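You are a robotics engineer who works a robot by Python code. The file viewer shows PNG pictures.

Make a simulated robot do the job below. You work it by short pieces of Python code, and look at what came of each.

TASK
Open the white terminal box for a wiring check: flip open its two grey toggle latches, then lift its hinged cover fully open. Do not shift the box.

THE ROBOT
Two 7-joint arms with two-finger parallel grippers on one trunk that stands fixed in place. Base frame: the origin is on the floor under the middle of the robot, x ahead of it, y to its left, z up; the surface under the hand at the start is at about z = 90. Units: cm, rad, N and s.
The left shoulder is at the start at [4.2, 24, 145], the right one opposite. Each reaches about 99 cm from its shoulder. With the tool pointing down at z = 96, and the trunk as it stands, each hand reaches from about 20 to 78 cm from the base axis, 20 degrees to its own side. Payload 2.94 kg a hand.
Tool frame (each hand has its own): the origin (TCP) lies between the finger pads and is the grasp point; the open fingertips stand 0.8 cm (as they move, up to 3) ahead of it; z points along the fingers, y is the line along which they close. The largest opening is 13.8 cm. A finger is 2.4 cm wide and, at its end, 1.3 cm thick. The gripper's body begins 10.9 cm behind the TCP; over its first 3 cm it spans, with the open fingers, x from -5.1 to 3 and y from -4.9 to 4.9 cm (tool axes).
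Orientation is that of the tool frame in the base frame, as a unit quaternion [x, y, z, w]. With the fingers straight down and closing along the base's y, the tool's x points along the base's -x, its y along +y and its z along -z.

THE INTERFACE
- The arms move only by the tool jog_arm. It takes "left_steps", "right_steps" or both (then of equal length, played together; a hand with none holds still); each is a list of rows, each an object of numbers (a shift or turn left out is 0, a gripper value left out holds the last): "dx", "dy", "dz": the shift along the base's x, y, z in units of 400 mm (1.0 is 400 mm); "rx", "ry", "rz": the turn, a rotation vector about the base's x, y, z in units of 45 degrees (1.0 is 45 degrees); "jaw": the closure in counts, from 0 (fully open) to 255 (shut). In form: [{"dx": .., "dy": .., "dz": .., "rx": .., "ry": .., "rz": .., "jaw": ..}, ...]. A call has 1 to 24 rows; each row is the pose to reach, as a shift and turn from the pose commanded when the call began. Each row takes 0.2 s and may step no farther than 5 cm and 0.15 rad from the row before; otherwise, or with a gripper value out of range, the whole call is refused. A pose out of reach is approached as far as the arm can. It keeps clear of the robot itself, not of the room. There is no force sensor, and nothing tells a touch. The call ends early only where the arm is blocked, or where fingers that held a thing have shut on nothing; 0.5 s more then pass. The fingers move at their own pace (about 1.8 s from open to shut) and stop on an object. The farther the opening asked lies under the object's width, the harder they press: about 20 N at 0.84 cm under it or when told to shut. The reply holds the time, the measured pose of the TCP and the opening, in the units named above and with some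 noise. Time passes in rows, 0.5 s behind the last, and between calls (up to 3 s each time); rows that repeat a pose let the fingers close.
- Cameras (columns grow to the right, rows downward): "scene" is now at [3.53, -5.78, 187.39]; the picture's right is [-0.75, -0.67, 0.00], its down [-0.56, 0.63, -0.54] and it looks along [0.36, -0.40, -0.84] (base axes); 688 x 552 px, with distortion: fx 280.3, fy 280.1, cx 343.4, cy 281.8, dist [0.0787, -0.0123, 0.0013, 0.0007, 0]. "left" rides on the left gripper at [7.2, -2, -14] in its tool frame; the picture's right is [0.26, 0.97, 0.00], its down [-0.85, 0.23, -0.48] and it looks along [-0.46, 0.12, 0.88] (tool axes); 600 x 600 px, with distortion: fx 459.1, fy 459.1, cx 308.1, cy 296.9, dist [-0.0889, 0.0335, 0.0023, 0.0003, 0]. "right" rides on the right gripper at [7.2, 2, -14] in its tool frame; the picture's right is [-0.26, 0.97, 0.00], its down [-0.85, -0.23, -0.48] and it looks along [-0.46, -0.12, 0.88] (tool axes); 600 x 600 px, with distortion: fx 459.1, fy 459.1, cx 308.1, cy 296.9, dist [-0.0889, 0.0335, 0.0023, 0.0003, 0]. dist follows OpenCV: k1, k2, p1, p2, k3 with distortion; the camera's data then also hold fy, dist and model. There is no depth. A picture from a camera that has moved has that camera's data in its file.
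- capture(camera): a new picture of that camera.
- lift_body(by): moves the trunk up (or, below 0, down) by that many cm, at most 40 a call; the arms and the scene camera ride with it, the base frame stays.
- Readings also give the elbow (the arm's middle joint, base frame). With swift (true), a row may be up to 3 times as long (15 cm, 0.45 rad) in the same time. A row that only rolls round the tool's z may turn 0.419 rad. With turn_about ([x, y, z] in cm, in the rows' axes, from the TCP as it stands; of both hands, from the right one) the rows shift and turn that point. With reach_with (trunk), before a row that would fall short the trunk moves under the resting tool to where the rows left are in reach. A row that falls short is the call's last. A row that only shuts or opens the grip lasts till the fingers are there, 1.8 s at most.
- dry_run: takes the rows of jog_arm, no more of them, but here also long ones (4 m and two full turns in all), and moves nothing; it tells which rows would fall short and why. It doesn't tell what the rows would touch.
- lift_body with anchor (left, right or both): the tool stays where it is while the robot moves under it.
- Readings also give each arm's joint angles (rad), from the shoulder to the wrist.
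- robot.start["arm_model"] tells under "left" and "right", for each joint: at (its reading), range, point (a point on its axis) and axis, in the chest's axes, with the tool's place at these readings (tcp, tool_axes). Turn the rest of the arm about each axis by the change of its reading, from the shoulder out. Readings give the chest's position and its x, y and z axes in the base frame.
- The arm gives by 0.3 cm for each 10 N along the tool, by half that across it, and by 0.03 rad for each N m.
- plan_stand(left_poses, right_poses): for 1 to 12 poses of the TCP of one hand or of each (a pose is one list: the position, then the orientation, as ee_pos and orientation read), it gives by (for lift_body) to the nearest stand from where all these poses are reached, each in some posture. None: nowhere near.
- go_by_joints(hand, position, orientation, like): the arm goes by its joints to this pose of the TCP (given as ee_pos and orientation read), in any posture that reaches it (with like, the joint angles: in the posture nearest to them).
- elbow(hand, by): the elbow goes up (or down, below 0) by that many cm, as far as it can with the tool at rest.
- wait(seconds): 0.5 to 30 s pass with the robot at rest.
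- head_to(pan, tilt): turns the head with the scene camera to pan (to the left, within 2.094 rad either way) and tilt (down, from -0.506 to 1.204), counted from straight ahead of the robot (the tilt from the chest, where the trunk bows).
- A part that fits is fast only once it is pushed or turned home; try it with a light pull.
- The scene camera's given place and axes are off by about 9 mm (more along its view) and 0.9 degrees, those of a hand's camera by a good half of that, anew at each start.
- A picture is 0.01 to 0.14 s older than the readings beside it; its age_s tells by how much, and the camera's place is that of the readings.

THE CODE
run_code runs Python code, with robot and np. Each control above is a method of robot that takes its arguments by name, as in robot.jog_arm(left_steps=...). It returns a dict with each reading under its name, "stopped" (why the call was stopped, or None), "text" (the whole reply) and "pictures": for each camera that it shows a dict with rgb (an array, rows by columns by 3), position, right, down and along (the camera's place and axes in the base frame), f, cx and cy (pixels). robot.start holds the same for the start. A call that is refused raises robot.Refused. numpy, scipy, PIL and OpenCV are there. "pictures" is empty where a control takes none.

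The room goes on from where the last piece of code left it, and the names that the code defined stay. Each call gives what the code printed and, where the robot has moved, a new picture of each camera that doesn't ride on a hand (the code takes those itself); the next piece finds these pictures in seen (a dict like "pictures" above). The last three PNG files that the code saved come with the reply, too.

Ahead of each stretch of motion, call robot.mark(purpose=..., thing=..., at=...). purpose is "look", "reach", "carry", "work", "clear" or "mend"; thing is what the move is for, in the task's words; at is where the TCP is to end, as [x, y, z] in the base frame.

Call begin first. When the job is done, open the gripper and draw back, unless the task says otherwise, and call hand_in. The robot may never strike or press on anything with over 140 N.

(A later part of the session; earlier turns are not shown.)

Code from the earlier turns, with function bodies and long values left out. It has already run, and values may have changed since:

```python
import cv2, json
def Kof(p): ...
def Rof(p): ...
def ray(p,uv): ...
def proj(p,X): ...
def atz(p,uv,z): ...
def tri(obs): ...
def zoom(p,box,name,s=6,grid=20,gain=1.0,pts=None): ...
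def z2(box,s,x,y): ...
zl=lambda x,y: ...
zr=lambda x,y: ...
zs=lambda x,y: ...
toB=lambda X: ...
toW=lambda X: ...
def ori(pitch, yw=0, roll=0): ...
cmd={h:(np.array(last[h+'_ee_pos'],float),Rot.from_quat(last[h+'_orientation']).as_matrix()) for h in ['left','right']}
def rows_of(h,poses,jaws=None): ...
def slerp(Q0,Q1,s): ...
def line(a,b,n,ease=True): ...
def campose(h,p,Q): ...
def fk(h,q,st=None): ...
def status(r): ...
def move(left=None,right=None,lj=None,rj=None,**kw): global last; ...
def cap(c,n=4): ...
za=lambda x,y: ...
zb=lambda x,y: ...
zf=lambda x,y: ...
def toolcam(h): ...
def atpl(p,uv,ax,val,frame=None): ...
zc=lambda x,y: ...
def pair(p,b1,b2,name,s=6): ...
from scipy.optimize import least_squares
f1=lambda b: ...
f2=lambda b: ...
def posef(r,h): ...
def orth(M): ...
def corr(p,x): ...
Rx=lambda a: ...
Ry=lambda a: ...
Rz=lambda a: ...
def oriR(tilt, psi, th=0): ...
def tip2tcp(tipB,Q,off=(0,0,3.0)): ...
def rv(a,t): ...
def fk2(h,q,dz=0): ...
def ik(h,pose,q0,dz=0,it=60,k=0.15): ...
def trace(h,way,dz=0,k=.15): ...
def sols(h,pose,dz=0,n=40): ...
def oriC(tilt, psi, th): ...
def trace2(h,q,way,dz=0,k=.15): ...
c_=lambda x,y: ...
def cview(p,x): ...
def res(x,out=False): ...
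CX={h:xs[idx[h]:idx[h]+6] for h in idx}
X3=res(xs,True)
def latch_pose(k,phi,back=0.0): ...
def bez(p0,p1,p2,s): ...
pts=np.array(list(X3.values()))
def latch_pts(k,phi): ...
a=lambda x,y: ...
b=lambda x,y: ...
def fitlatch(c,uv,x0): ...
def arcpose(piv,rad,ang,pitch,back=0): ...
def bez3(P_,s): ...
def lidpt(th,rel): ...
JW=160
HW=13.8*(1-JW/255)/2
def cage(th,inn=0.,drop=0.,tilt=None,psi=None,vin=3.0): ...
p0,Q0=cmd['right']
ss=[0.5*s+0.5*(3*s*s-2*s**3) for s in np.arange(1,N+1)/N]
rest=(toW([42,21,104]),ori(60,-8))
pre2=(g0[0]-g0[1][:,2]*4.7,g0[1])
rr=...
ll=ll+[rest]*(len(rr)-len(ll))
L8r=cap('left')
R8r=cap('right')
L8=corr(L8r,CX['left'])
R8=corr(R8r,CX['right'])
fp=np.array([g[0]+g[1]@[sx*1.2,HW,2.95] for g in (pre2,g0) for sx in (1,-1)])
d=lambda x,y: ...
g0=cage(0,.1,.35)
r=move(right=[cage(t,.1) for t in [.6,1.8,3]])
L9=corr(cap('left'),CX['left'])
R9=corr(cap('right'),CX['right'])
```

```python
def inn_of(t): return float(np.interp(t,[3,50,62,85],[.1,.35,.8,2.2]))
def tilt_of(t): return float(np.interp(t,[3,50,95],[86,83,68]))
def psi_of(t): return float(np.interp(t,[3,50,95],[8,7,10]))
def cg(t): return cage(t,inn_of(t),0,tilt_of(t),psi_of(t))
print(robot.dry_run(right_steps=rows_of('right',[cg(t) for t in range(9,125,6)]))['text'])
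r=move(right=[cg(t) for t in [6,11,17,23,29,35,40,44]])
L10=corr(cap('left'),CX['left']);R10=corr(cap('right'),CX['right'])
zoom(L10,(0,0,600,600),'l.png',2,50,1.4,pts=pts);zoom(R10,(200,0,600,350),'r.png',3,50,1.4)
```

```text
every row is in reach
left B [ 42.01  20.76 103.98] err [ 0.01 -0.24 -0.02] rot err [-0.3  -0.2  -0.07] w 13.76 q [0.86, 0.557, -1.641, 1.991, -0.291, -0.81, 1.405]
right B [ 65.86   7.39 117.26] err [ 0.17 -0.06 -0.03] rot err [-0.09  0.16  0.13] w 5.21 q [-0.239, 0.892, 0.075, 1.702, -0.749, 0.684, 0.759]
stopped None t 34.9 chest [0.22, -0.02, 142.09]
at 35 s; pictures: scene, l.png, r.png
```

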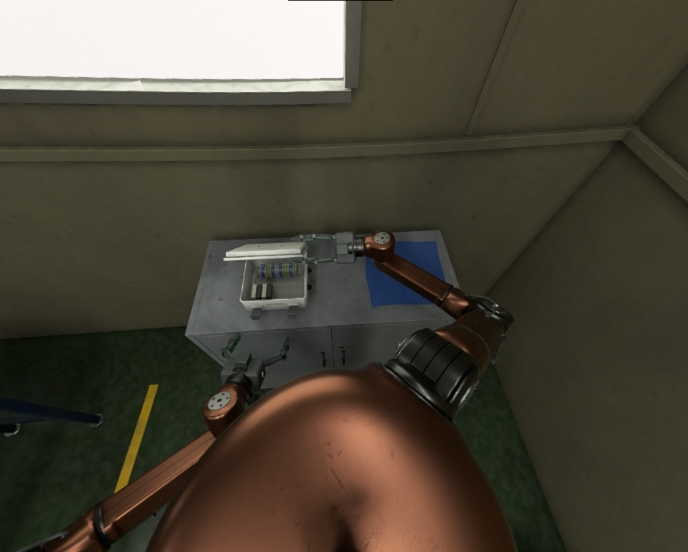

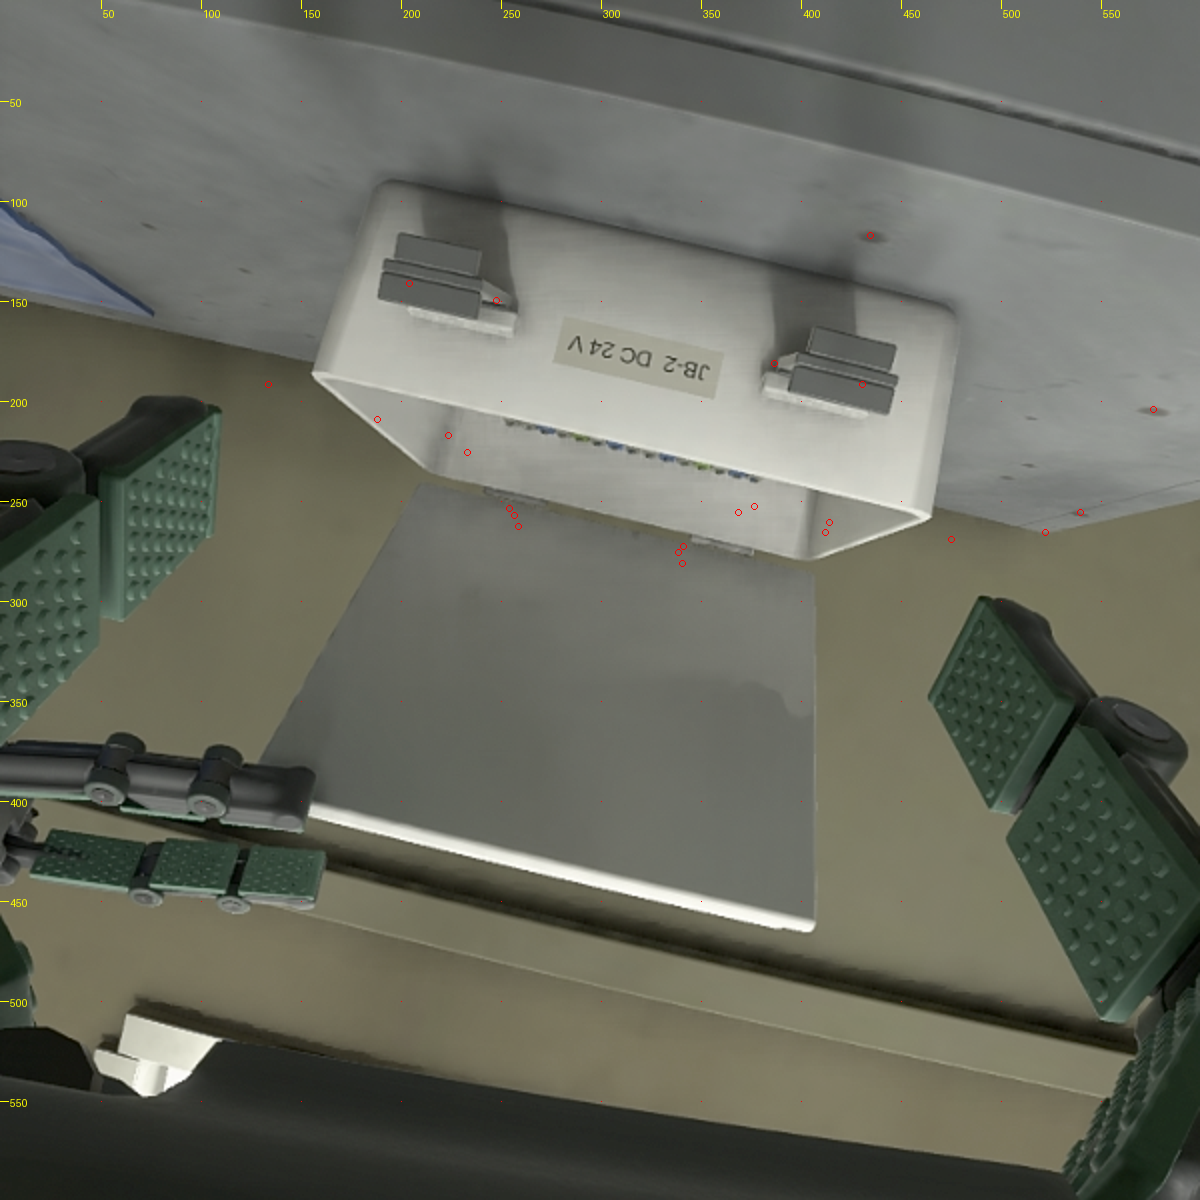

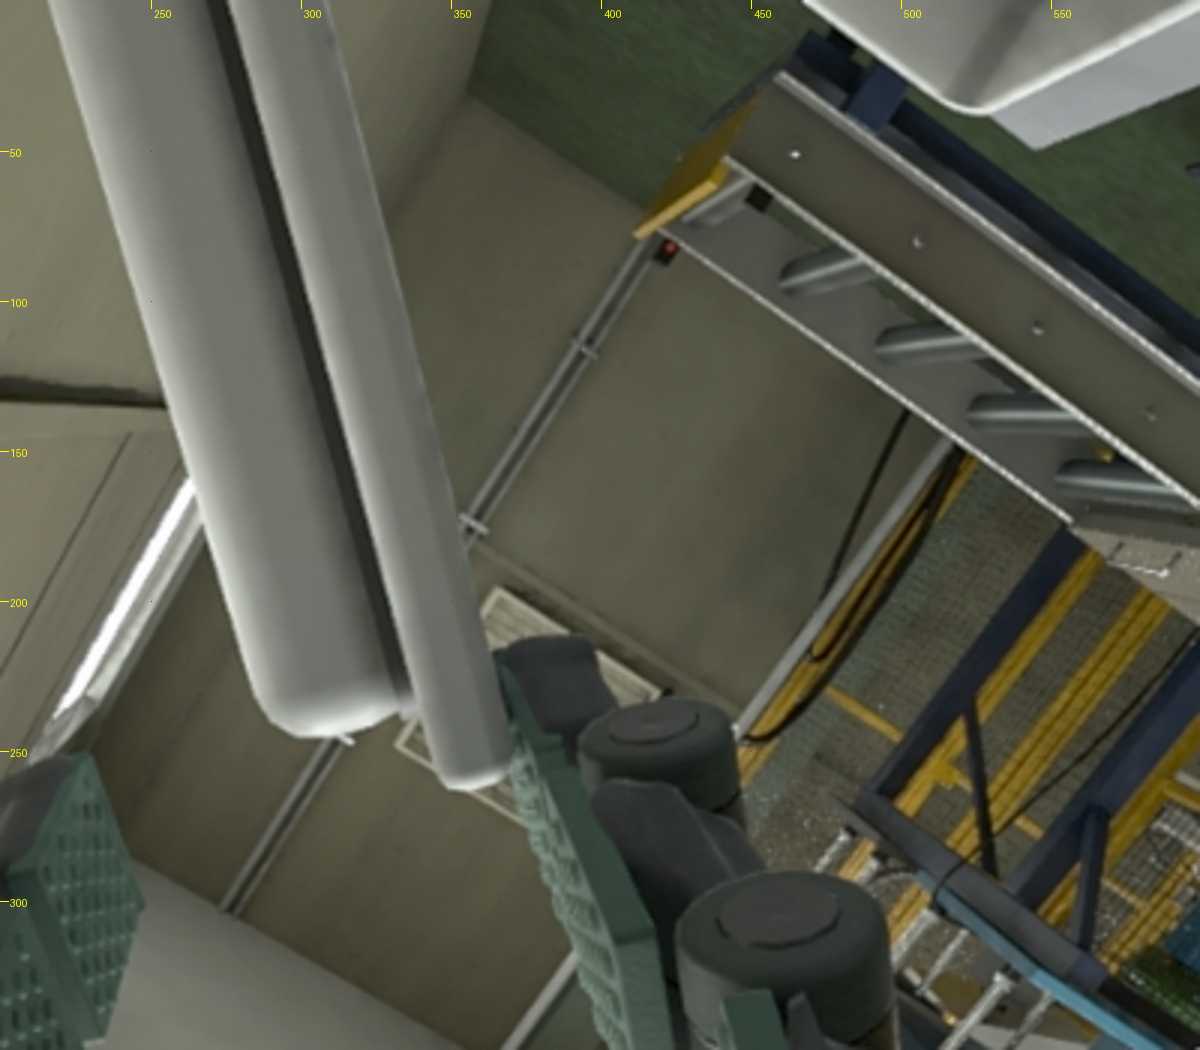

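```python
def inn_of(t): return float(np.interp(t,[44,60,68,86],[.32,.42,.8,2.5]))
r=move(right=[cg(t) for t in [48,54,60,66,71.5,77,82,86.5,90,93]])
def lidang(c,uv):
    # lip's far left corner, lower edge
    f=lambda x:(proj(c,toW(lidpt(x[0],[-24.1+x[1],25.0,.1])))[0]-uv)
    s=least_squares(f,[100,0]);return s.x
L11=corr(cap('left'),CX['left']);R11=corr(cap('right'),CX['right']);S11=corr(cap('scene'),CX['scene'])
arc=toW(np.array([lidpt(t,[-24.1,vv_,.2]) for t in range(90,131,5) for vv_ in (0.2,25)]))
zoom(L11,(0,0,600,600),'l.png',2,50,1.4,pts=np.r_[pts,arc]);zoom(R11,(0,0,600,600),'r.png',2,50,1.4,pts=arc[::2]);zoom(S11,(190,130,430,340),'s.png',5,20,1.3,pts=arc)
```

```text
left B [ 42.02  20.76 103.99] err [ 0.02 -0.24 -0.01] rot err [-0.3  -0.2  -0.07] w 13.76 q [0.859, 0.557, -1.641, 1.99, -0.291, -0.808, 1.405]
right B [ 84.89   7.44 121.51] err [ 0.04  0.15 -0.16] rot err [-0.01 -0.05  0.11] w 5.21 q [0.309, 1.279, -0.398, 1.147, -0.534, 0.82, 1.634]
stopped None t 38.0 chest [0.24, -0.04, 142.13]
at 38 s; pictures: scene, l.png, r.png, s.png
```

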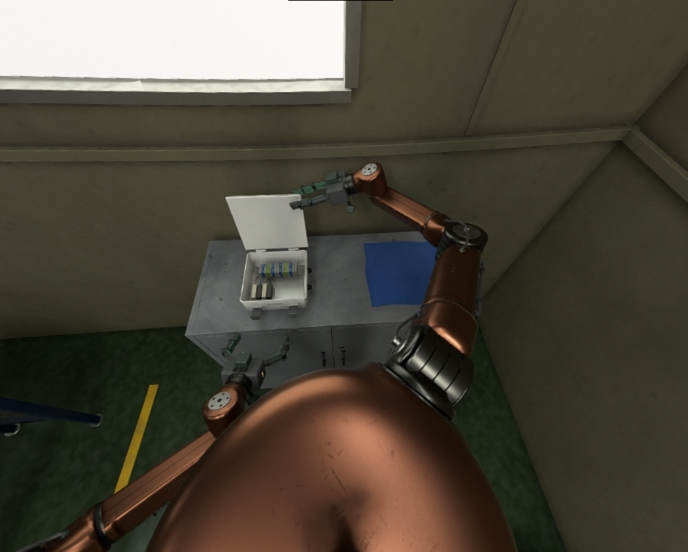

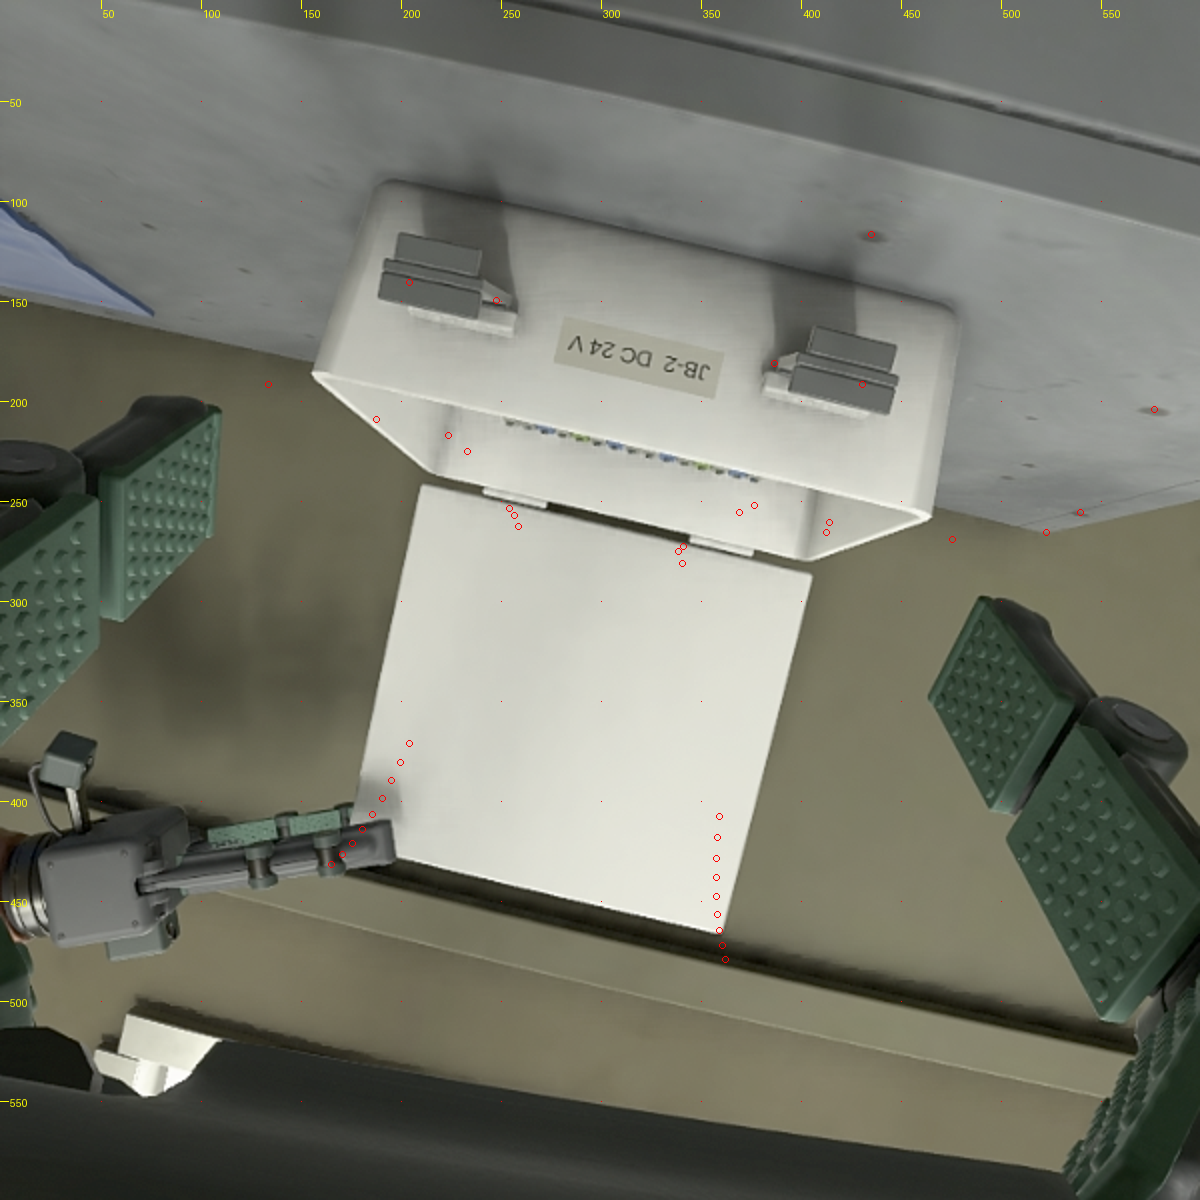

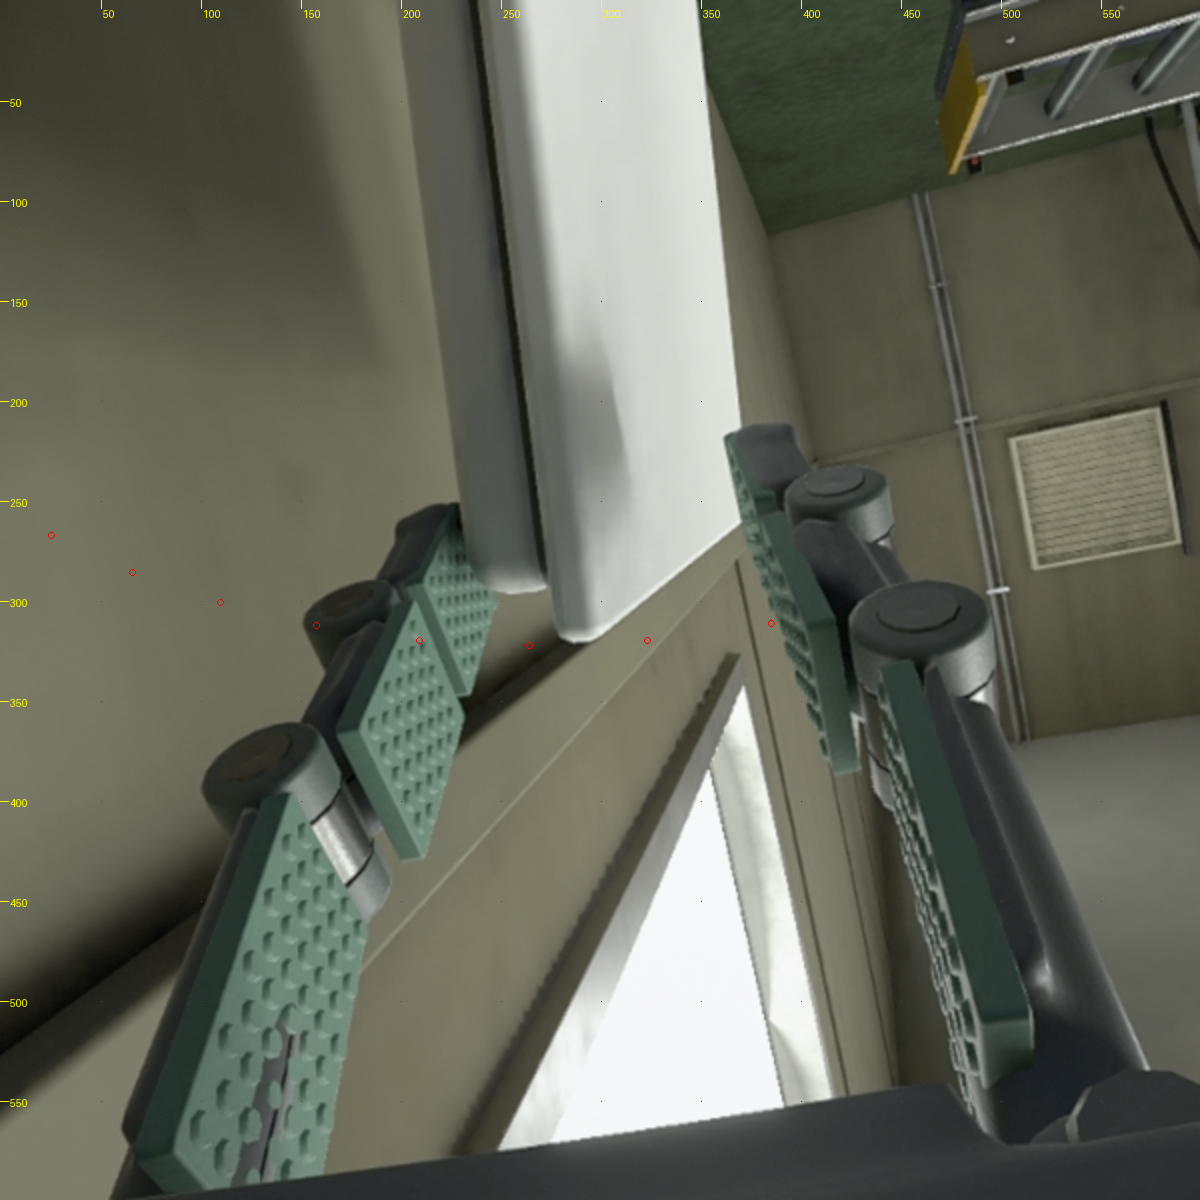

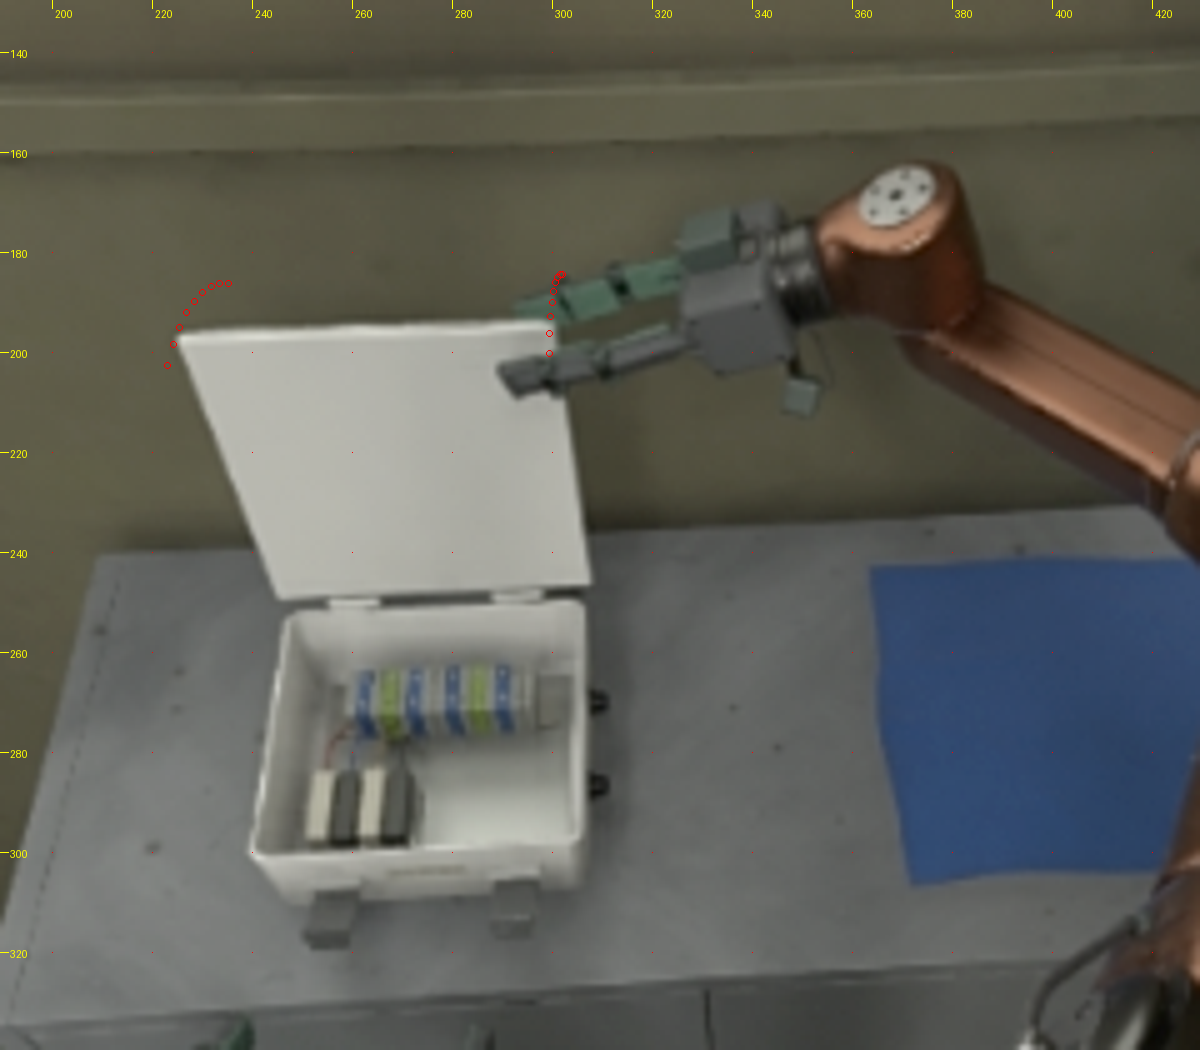

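```python
def lid_angle():
    c=corr(cap('left',2),CX['left']); g=c['rgb'].mean(2).astype(np.float32); out=[]
    ts=np.arange(85,135,.1)
    for vv_ in (12,16,20):
        uv=proj(c,toW(np.array([lidpt(t,[-24.1,vv_,.1]) for t in ts]))).astype(np.float32)
        val=cv2.remap(g,uv[None,:,0],uv[None,:,1],cv2.INTER_LINEAR)[0]
        out.append(ts[np.argmax(val>150)])
    return float(np.mean(out))
a0=lid_angle(); print(a0); th=93
while th<107:
    r=move(right=[cg(th+2.5),cg(th+5)]); th+=5
    an=lid_angle(); print('cmd',th,'lid',an)
    if an-a0<th-93-1.2: break
L12=corr(cap('left'),CX['left']);R12=corr(cap('right'),CX['right']);S12=corr(cap('scene'),CX['scene'])
zoom(L12,(0,0,600,600),'l.png',2,50,1.4,pts=np.r_[pts,arc]);zoom(R12,(0,0,600,600),'r.png',2,50,1.4,pts=arc[::2]);zoom(S12,(190,130,430,340),'s.png',5,20,1.3,pts=arc)
```

```text
99.43333333333253
left B [ 42.02  20.75 103.99] err [ 0.02 -0.25 -0.01] rot err [-0.3  -0.2  -0.07] w 13.76 q [0.859, 0.557, -1.641, 1.99, -0.291, -0.81, 1.405]
right B [ 86.69   7.29 121.34] err [-0.06  0.09 -0.02] rot err [ 0.06 -0.04  0.2 ] w 5.21 q [0.386, 1.267, -0.459, 1.056, -0.525, 0.864, 1.698]
stopped None t 39.0 chest [0.23, -0.03, 142.13]
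cmd 98 lid 103.46666666666562
left B [ 42.03  20.75 103.99] err [ 0.03 -0.25 -0.01] rot err [-0.3  -0.2  -0.07] w 13.76 q [0.859, 0.557, -1.641, 1.99, -0.291, -0.81, 1.405]
right B [ 88.54   7.03 120.83] err [-0.06 -0.06 -0.02] rot err [ 0.14 -0.27  0.04] w 5.21 q [0.457, 1.237, -0.511, 0.942, -0.511, 0.916, 1.745]
stopped None t 40.0 chest [0.24, -0.03, 142.13]
cmd 103 lid 108.06666666666536
at 40 s; pictures: scene, l.png, r.png, s.png
```

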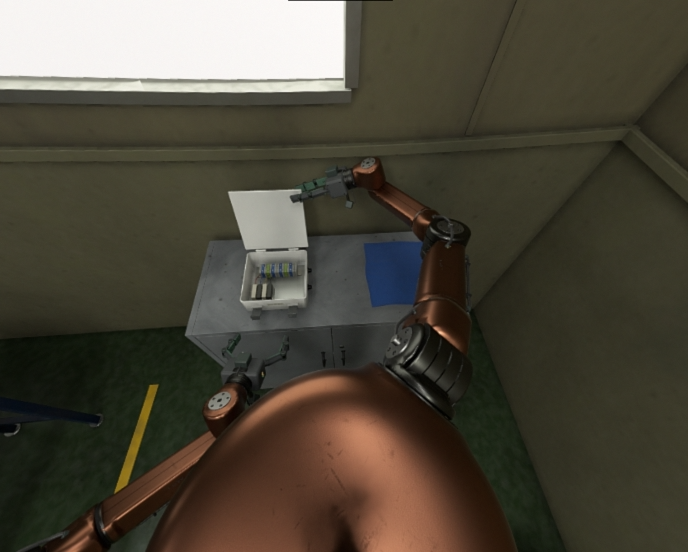

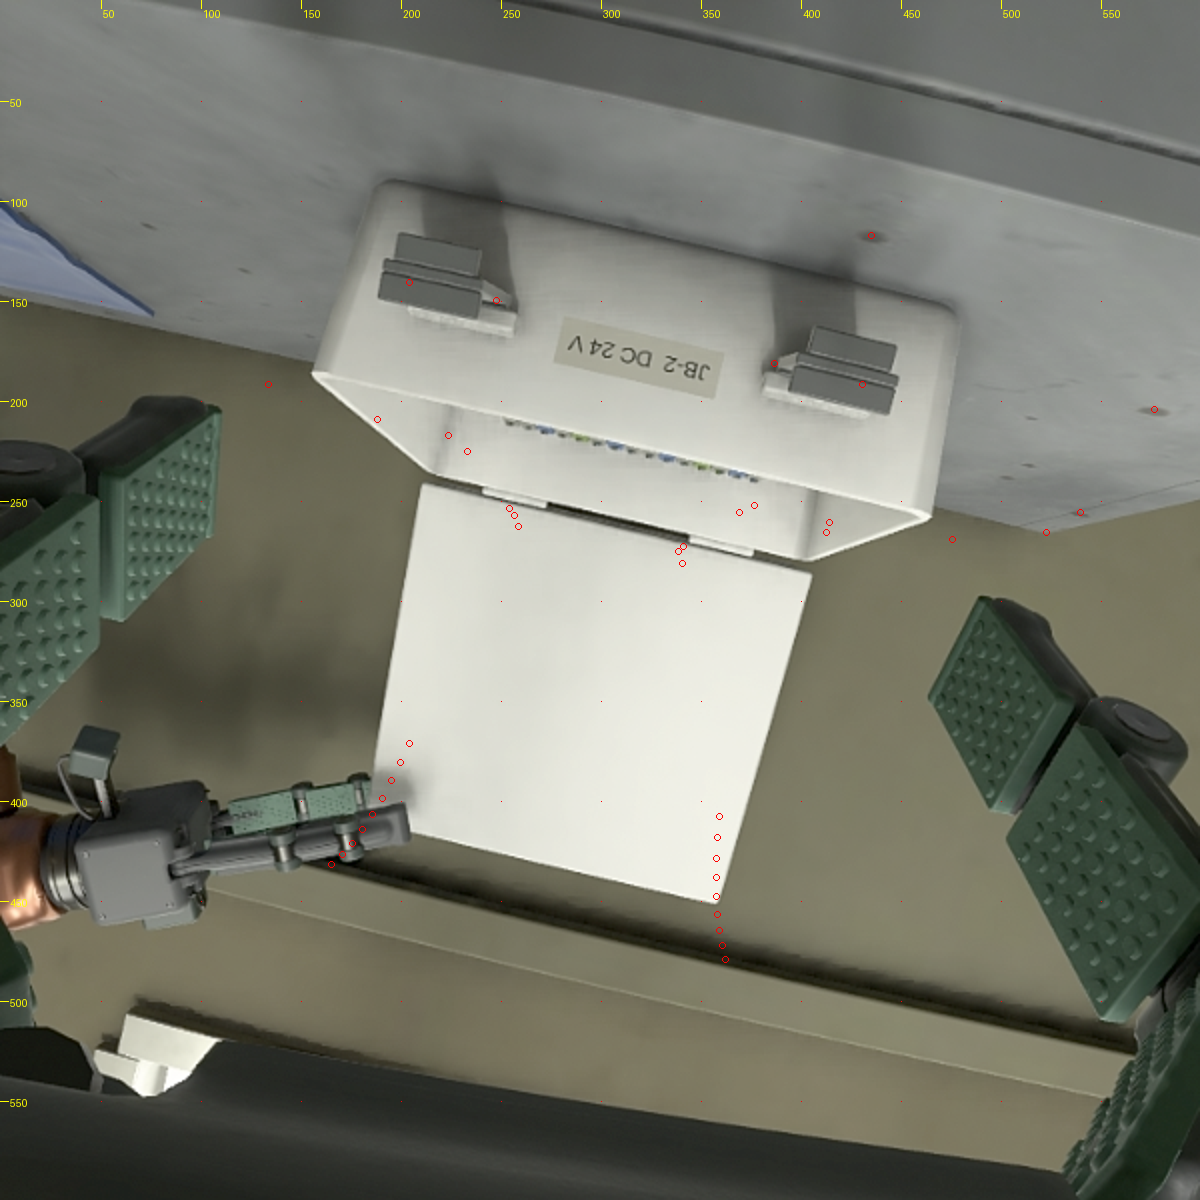

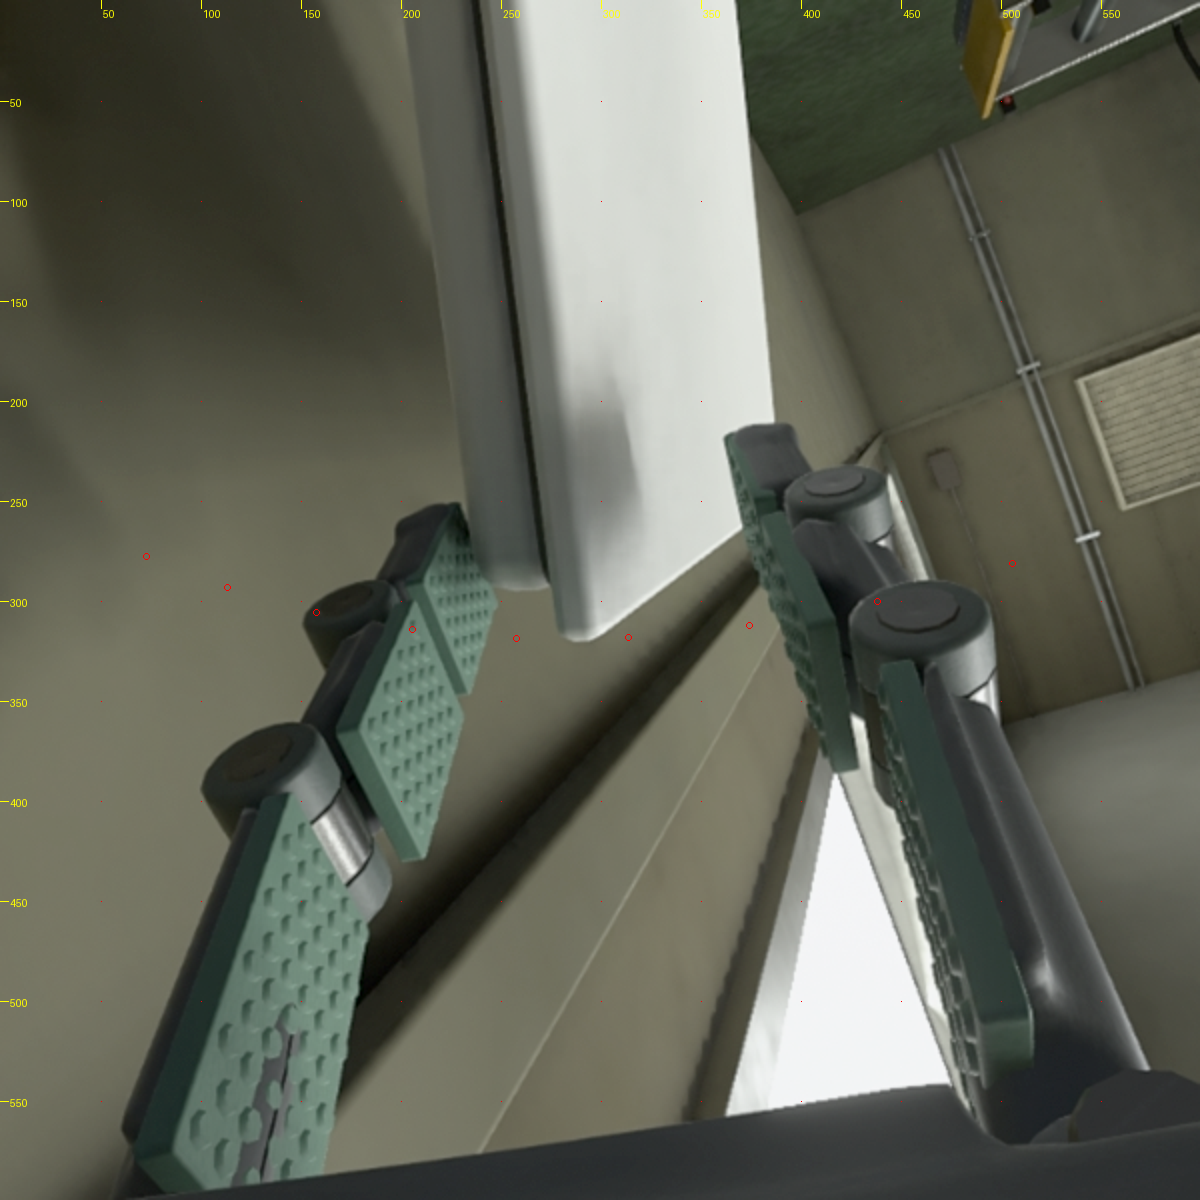

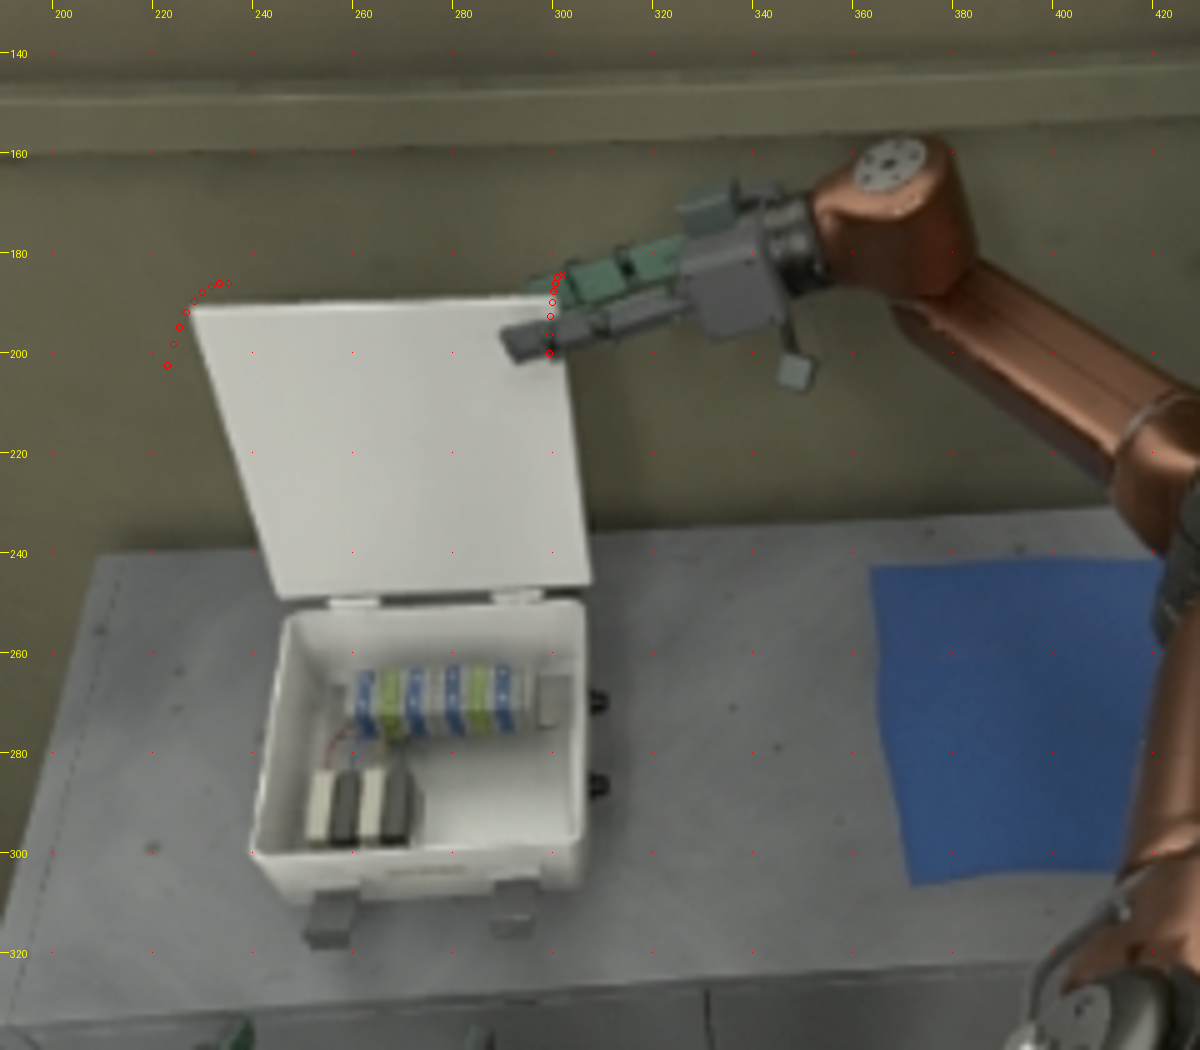

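```python
def fitline(obs,x0):
    def f(x):
        out=[]
        for c,uv in obs:
            o,d=ray(c,uv);o,d=toB(o),toB(d);p=np.array([x[0],0,x[1]]);e=np.array([x[2],1,0]);n=np.cross(d,e);n/=np.linalg.norm(n);out.append((o-p)@n)
        return np.r_[out,(x[2]-.005)*20]
    s=least_squares(f,x0);return s.x,s.fun
e=lambda x,y:z2((190,130),5,x,y)
print('rail top front edge',fitline([(L12,zf(600,978)),(L12,zf(1100,1091)),(L12,zf(260,902)),(R12,zf(485,1143)),(R12,zf(700,765)),(R11,zf(400,930)),(R11,zf(650,660)),(S12,e(100,98)),(S12,e(1100,66))],[96,132,0]))
print('rail lower front edge',fitline([(L12,zf(600,922)),(L12,zf(1100,1042)),(R12,zf(400,1025)),(R12,zf(650,730)),(S12,e(100,153)),(S12,e(1100,123))],[96,127,0]))
print('rail wall edge',atpl(R12,zf(400,960),2,127.3,'B'),atpl(R11,zf(100,985),2,127.3,'B'),'room corner',atpl(R12,zf(800,213),2,0,'B'))
for t in [103,108,112]:
    p,Q=cg(t); print(t,[toB(p+Q@np.array(o)) for o in [(-1.2,-HW-1.3,3),(-1.4,-HW-2.2,-.7),(-5.1,-4.9,-11),(-3,-7,-12)]])
```

```text
rail top front edge (array([ 96.95, 131.63,   0.  ]), array([-0.71, -0.58, -0.1 ,  0.32,  0.2 ,  0.25,  0.39,  0.22,  0.23,
       -0.05]))
rail lower front edge (array([ 96.88, 127.75,   0.01]), array([-1.01, -0.34,  0.42,  0.73,  0.17,  0.2 ,  0.09]))
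rail wall edge [ 97.25   8.79 127.3 ] [ 97.01   5.93 127.3 ] room corner [ 98.65 522.18   0.  ]
103 [array([ 93.08,   9.36, 120.29]), array([ 93.39,   5.84, 121.74]), array([ 92.64,  -2.34, 128.97]), array([ 94.06,  -4.44, 127.13])]
108 [array([ 94.9 ,   9.11, 119.3 ]), array([ 95.21,   5.56, 120.67]), array([ 94.76,  -2.7 , 127.84]), array([ 95.97,  -4.81, 125.87])]
112 [array([ 96.3 ,   8.91, 118.39]), array([ 96.6 ,   5.35, 119.7 ]), array([ 96.38,  -2.98, 126.8 ]), array([ 97.4 ,  -5.11, 124.73])]
at 40 s; pictures: none, as the robot has not moved
```

```python
r=move(right=[cage(105.3,2.5,0,68,12,3.1),cage(107.5,2.5,0,68,14,3.2)])
print(lid_angle())
L13=corr(cap('left'),CX['left']);R13=corr(cap('right'),CX['right'])
zoom(L13,(0,0,600,600),'l.png',2,50,1.4,pts=np.r_[pts,arc]);zoom(R13,(0,0,600,600),'r.png',2,50,1.4,pts=arc[::2])
```

```text
left B [ 42.03  20.75 103.98] err [ 0.03 -0.25 -0.02] rot err [-0.3  -0.2  -0.07] w 13.76 q [0.859, 0.557, -1.641, 1.99, -0.291, -0.808, 1.405]
right B [ 90.1    7.06 120.29] err [ 0.08 -0.   -0.02] rot err [ 0.14 -0.22  0.16] w 5.21 q [0.454, 1.232, -0.517, 0.949, -0.506, 0.841, 1.815]
stopped None t 40.8 chest [0.24, -0.05, 142.13]
111.96666666666515
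at 41 s; pictures: scene, l.png, r.png
```

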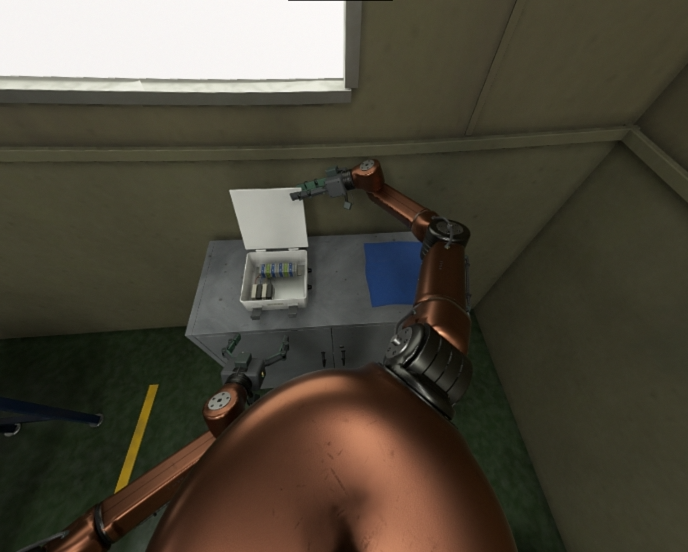

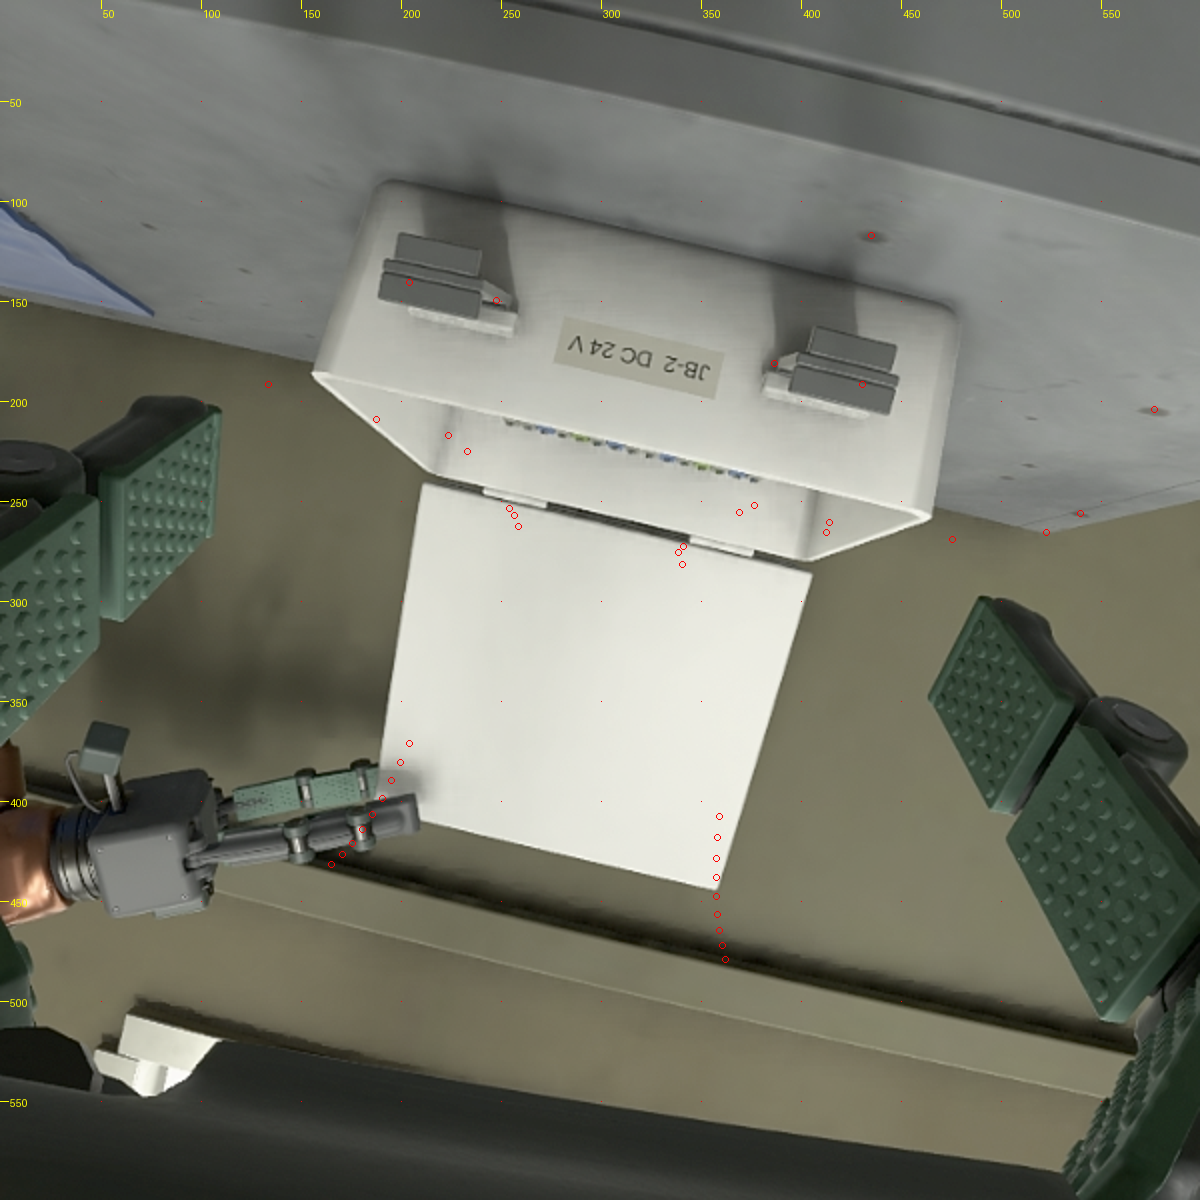

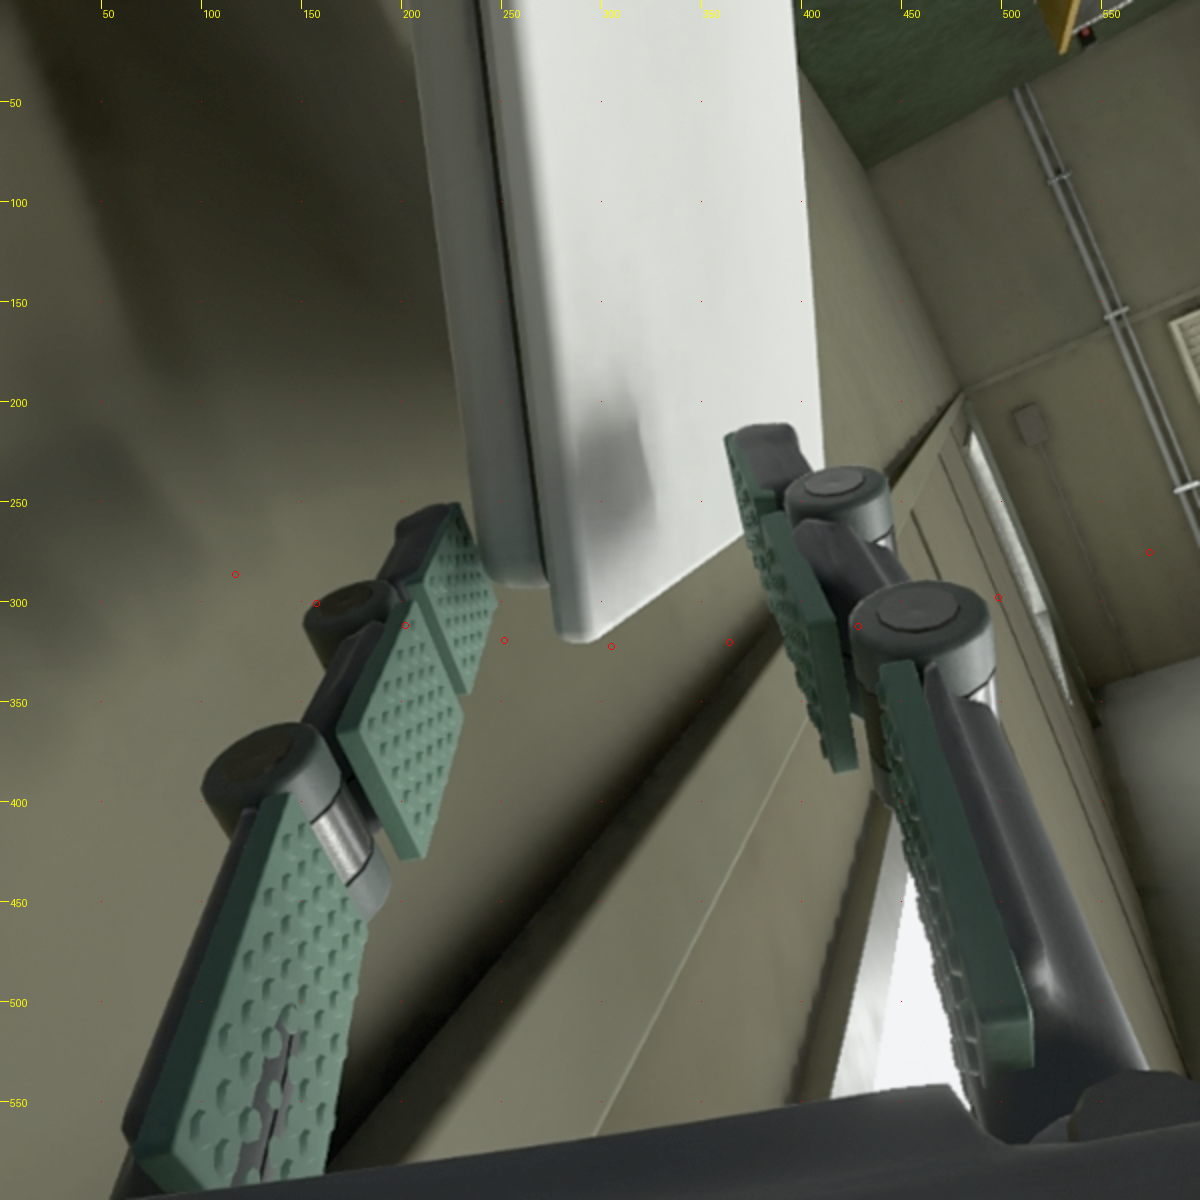

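```python
rr=[cage(109.6,2.5,0,68,15.5,3.35),cage(111.5,2.5,0,68,17,3.5)]
p,Q=rr[-1]; print([toB(p+Q@np.array(o)) for o in [(-1.2,-HW-1.3,3),(-1.4,-HW-2.2,-.7),(-5.1,-4.9,-11),(-3,-7,-12)]])
r=move(right=rr)
print(lid_angle())
L14=corr(cap('left'),CX['left']);R14=corr(cap('right'),CX['right'])
zoom(L14,(0,0,600,600),'l.png',2,50,1.4,pts=np.r_[pts,arc]);zoom(R14,(0,0,600,600),'r.png',2,50,1.4,pts=arc[::2])
```

```text
[array([ 95.97,   8.71, 118.73]), array([ 95.84,   5.14, 120.08]), array([ 94.47,  -3.04, 127.22]), array([ 95.34,  -5.28, 125.21])]
left B [ 42.04  20.74 103.99] err [ 0.04 -0.26 -0.01] rot err [-0.2  -0.17 -0.02] w 13.76 q [0.859, 0.557, -1.641, 1.99, -0.291, -0.81, 1.405]
right B [ 91.25   7.2  119.59] err [-0.02  0.03 -0.11] rot err [-0.04  0.14 -0.16] w 5.21 q [0.464, 1.225, -0.538, 0.942, -0.504, 0.784, 1.894]
stopped None t 41.8 chest [0.24, -0.05, 142.13]
115.46666666666493
at 42 s; pictures: scene, l.png, r.png
```

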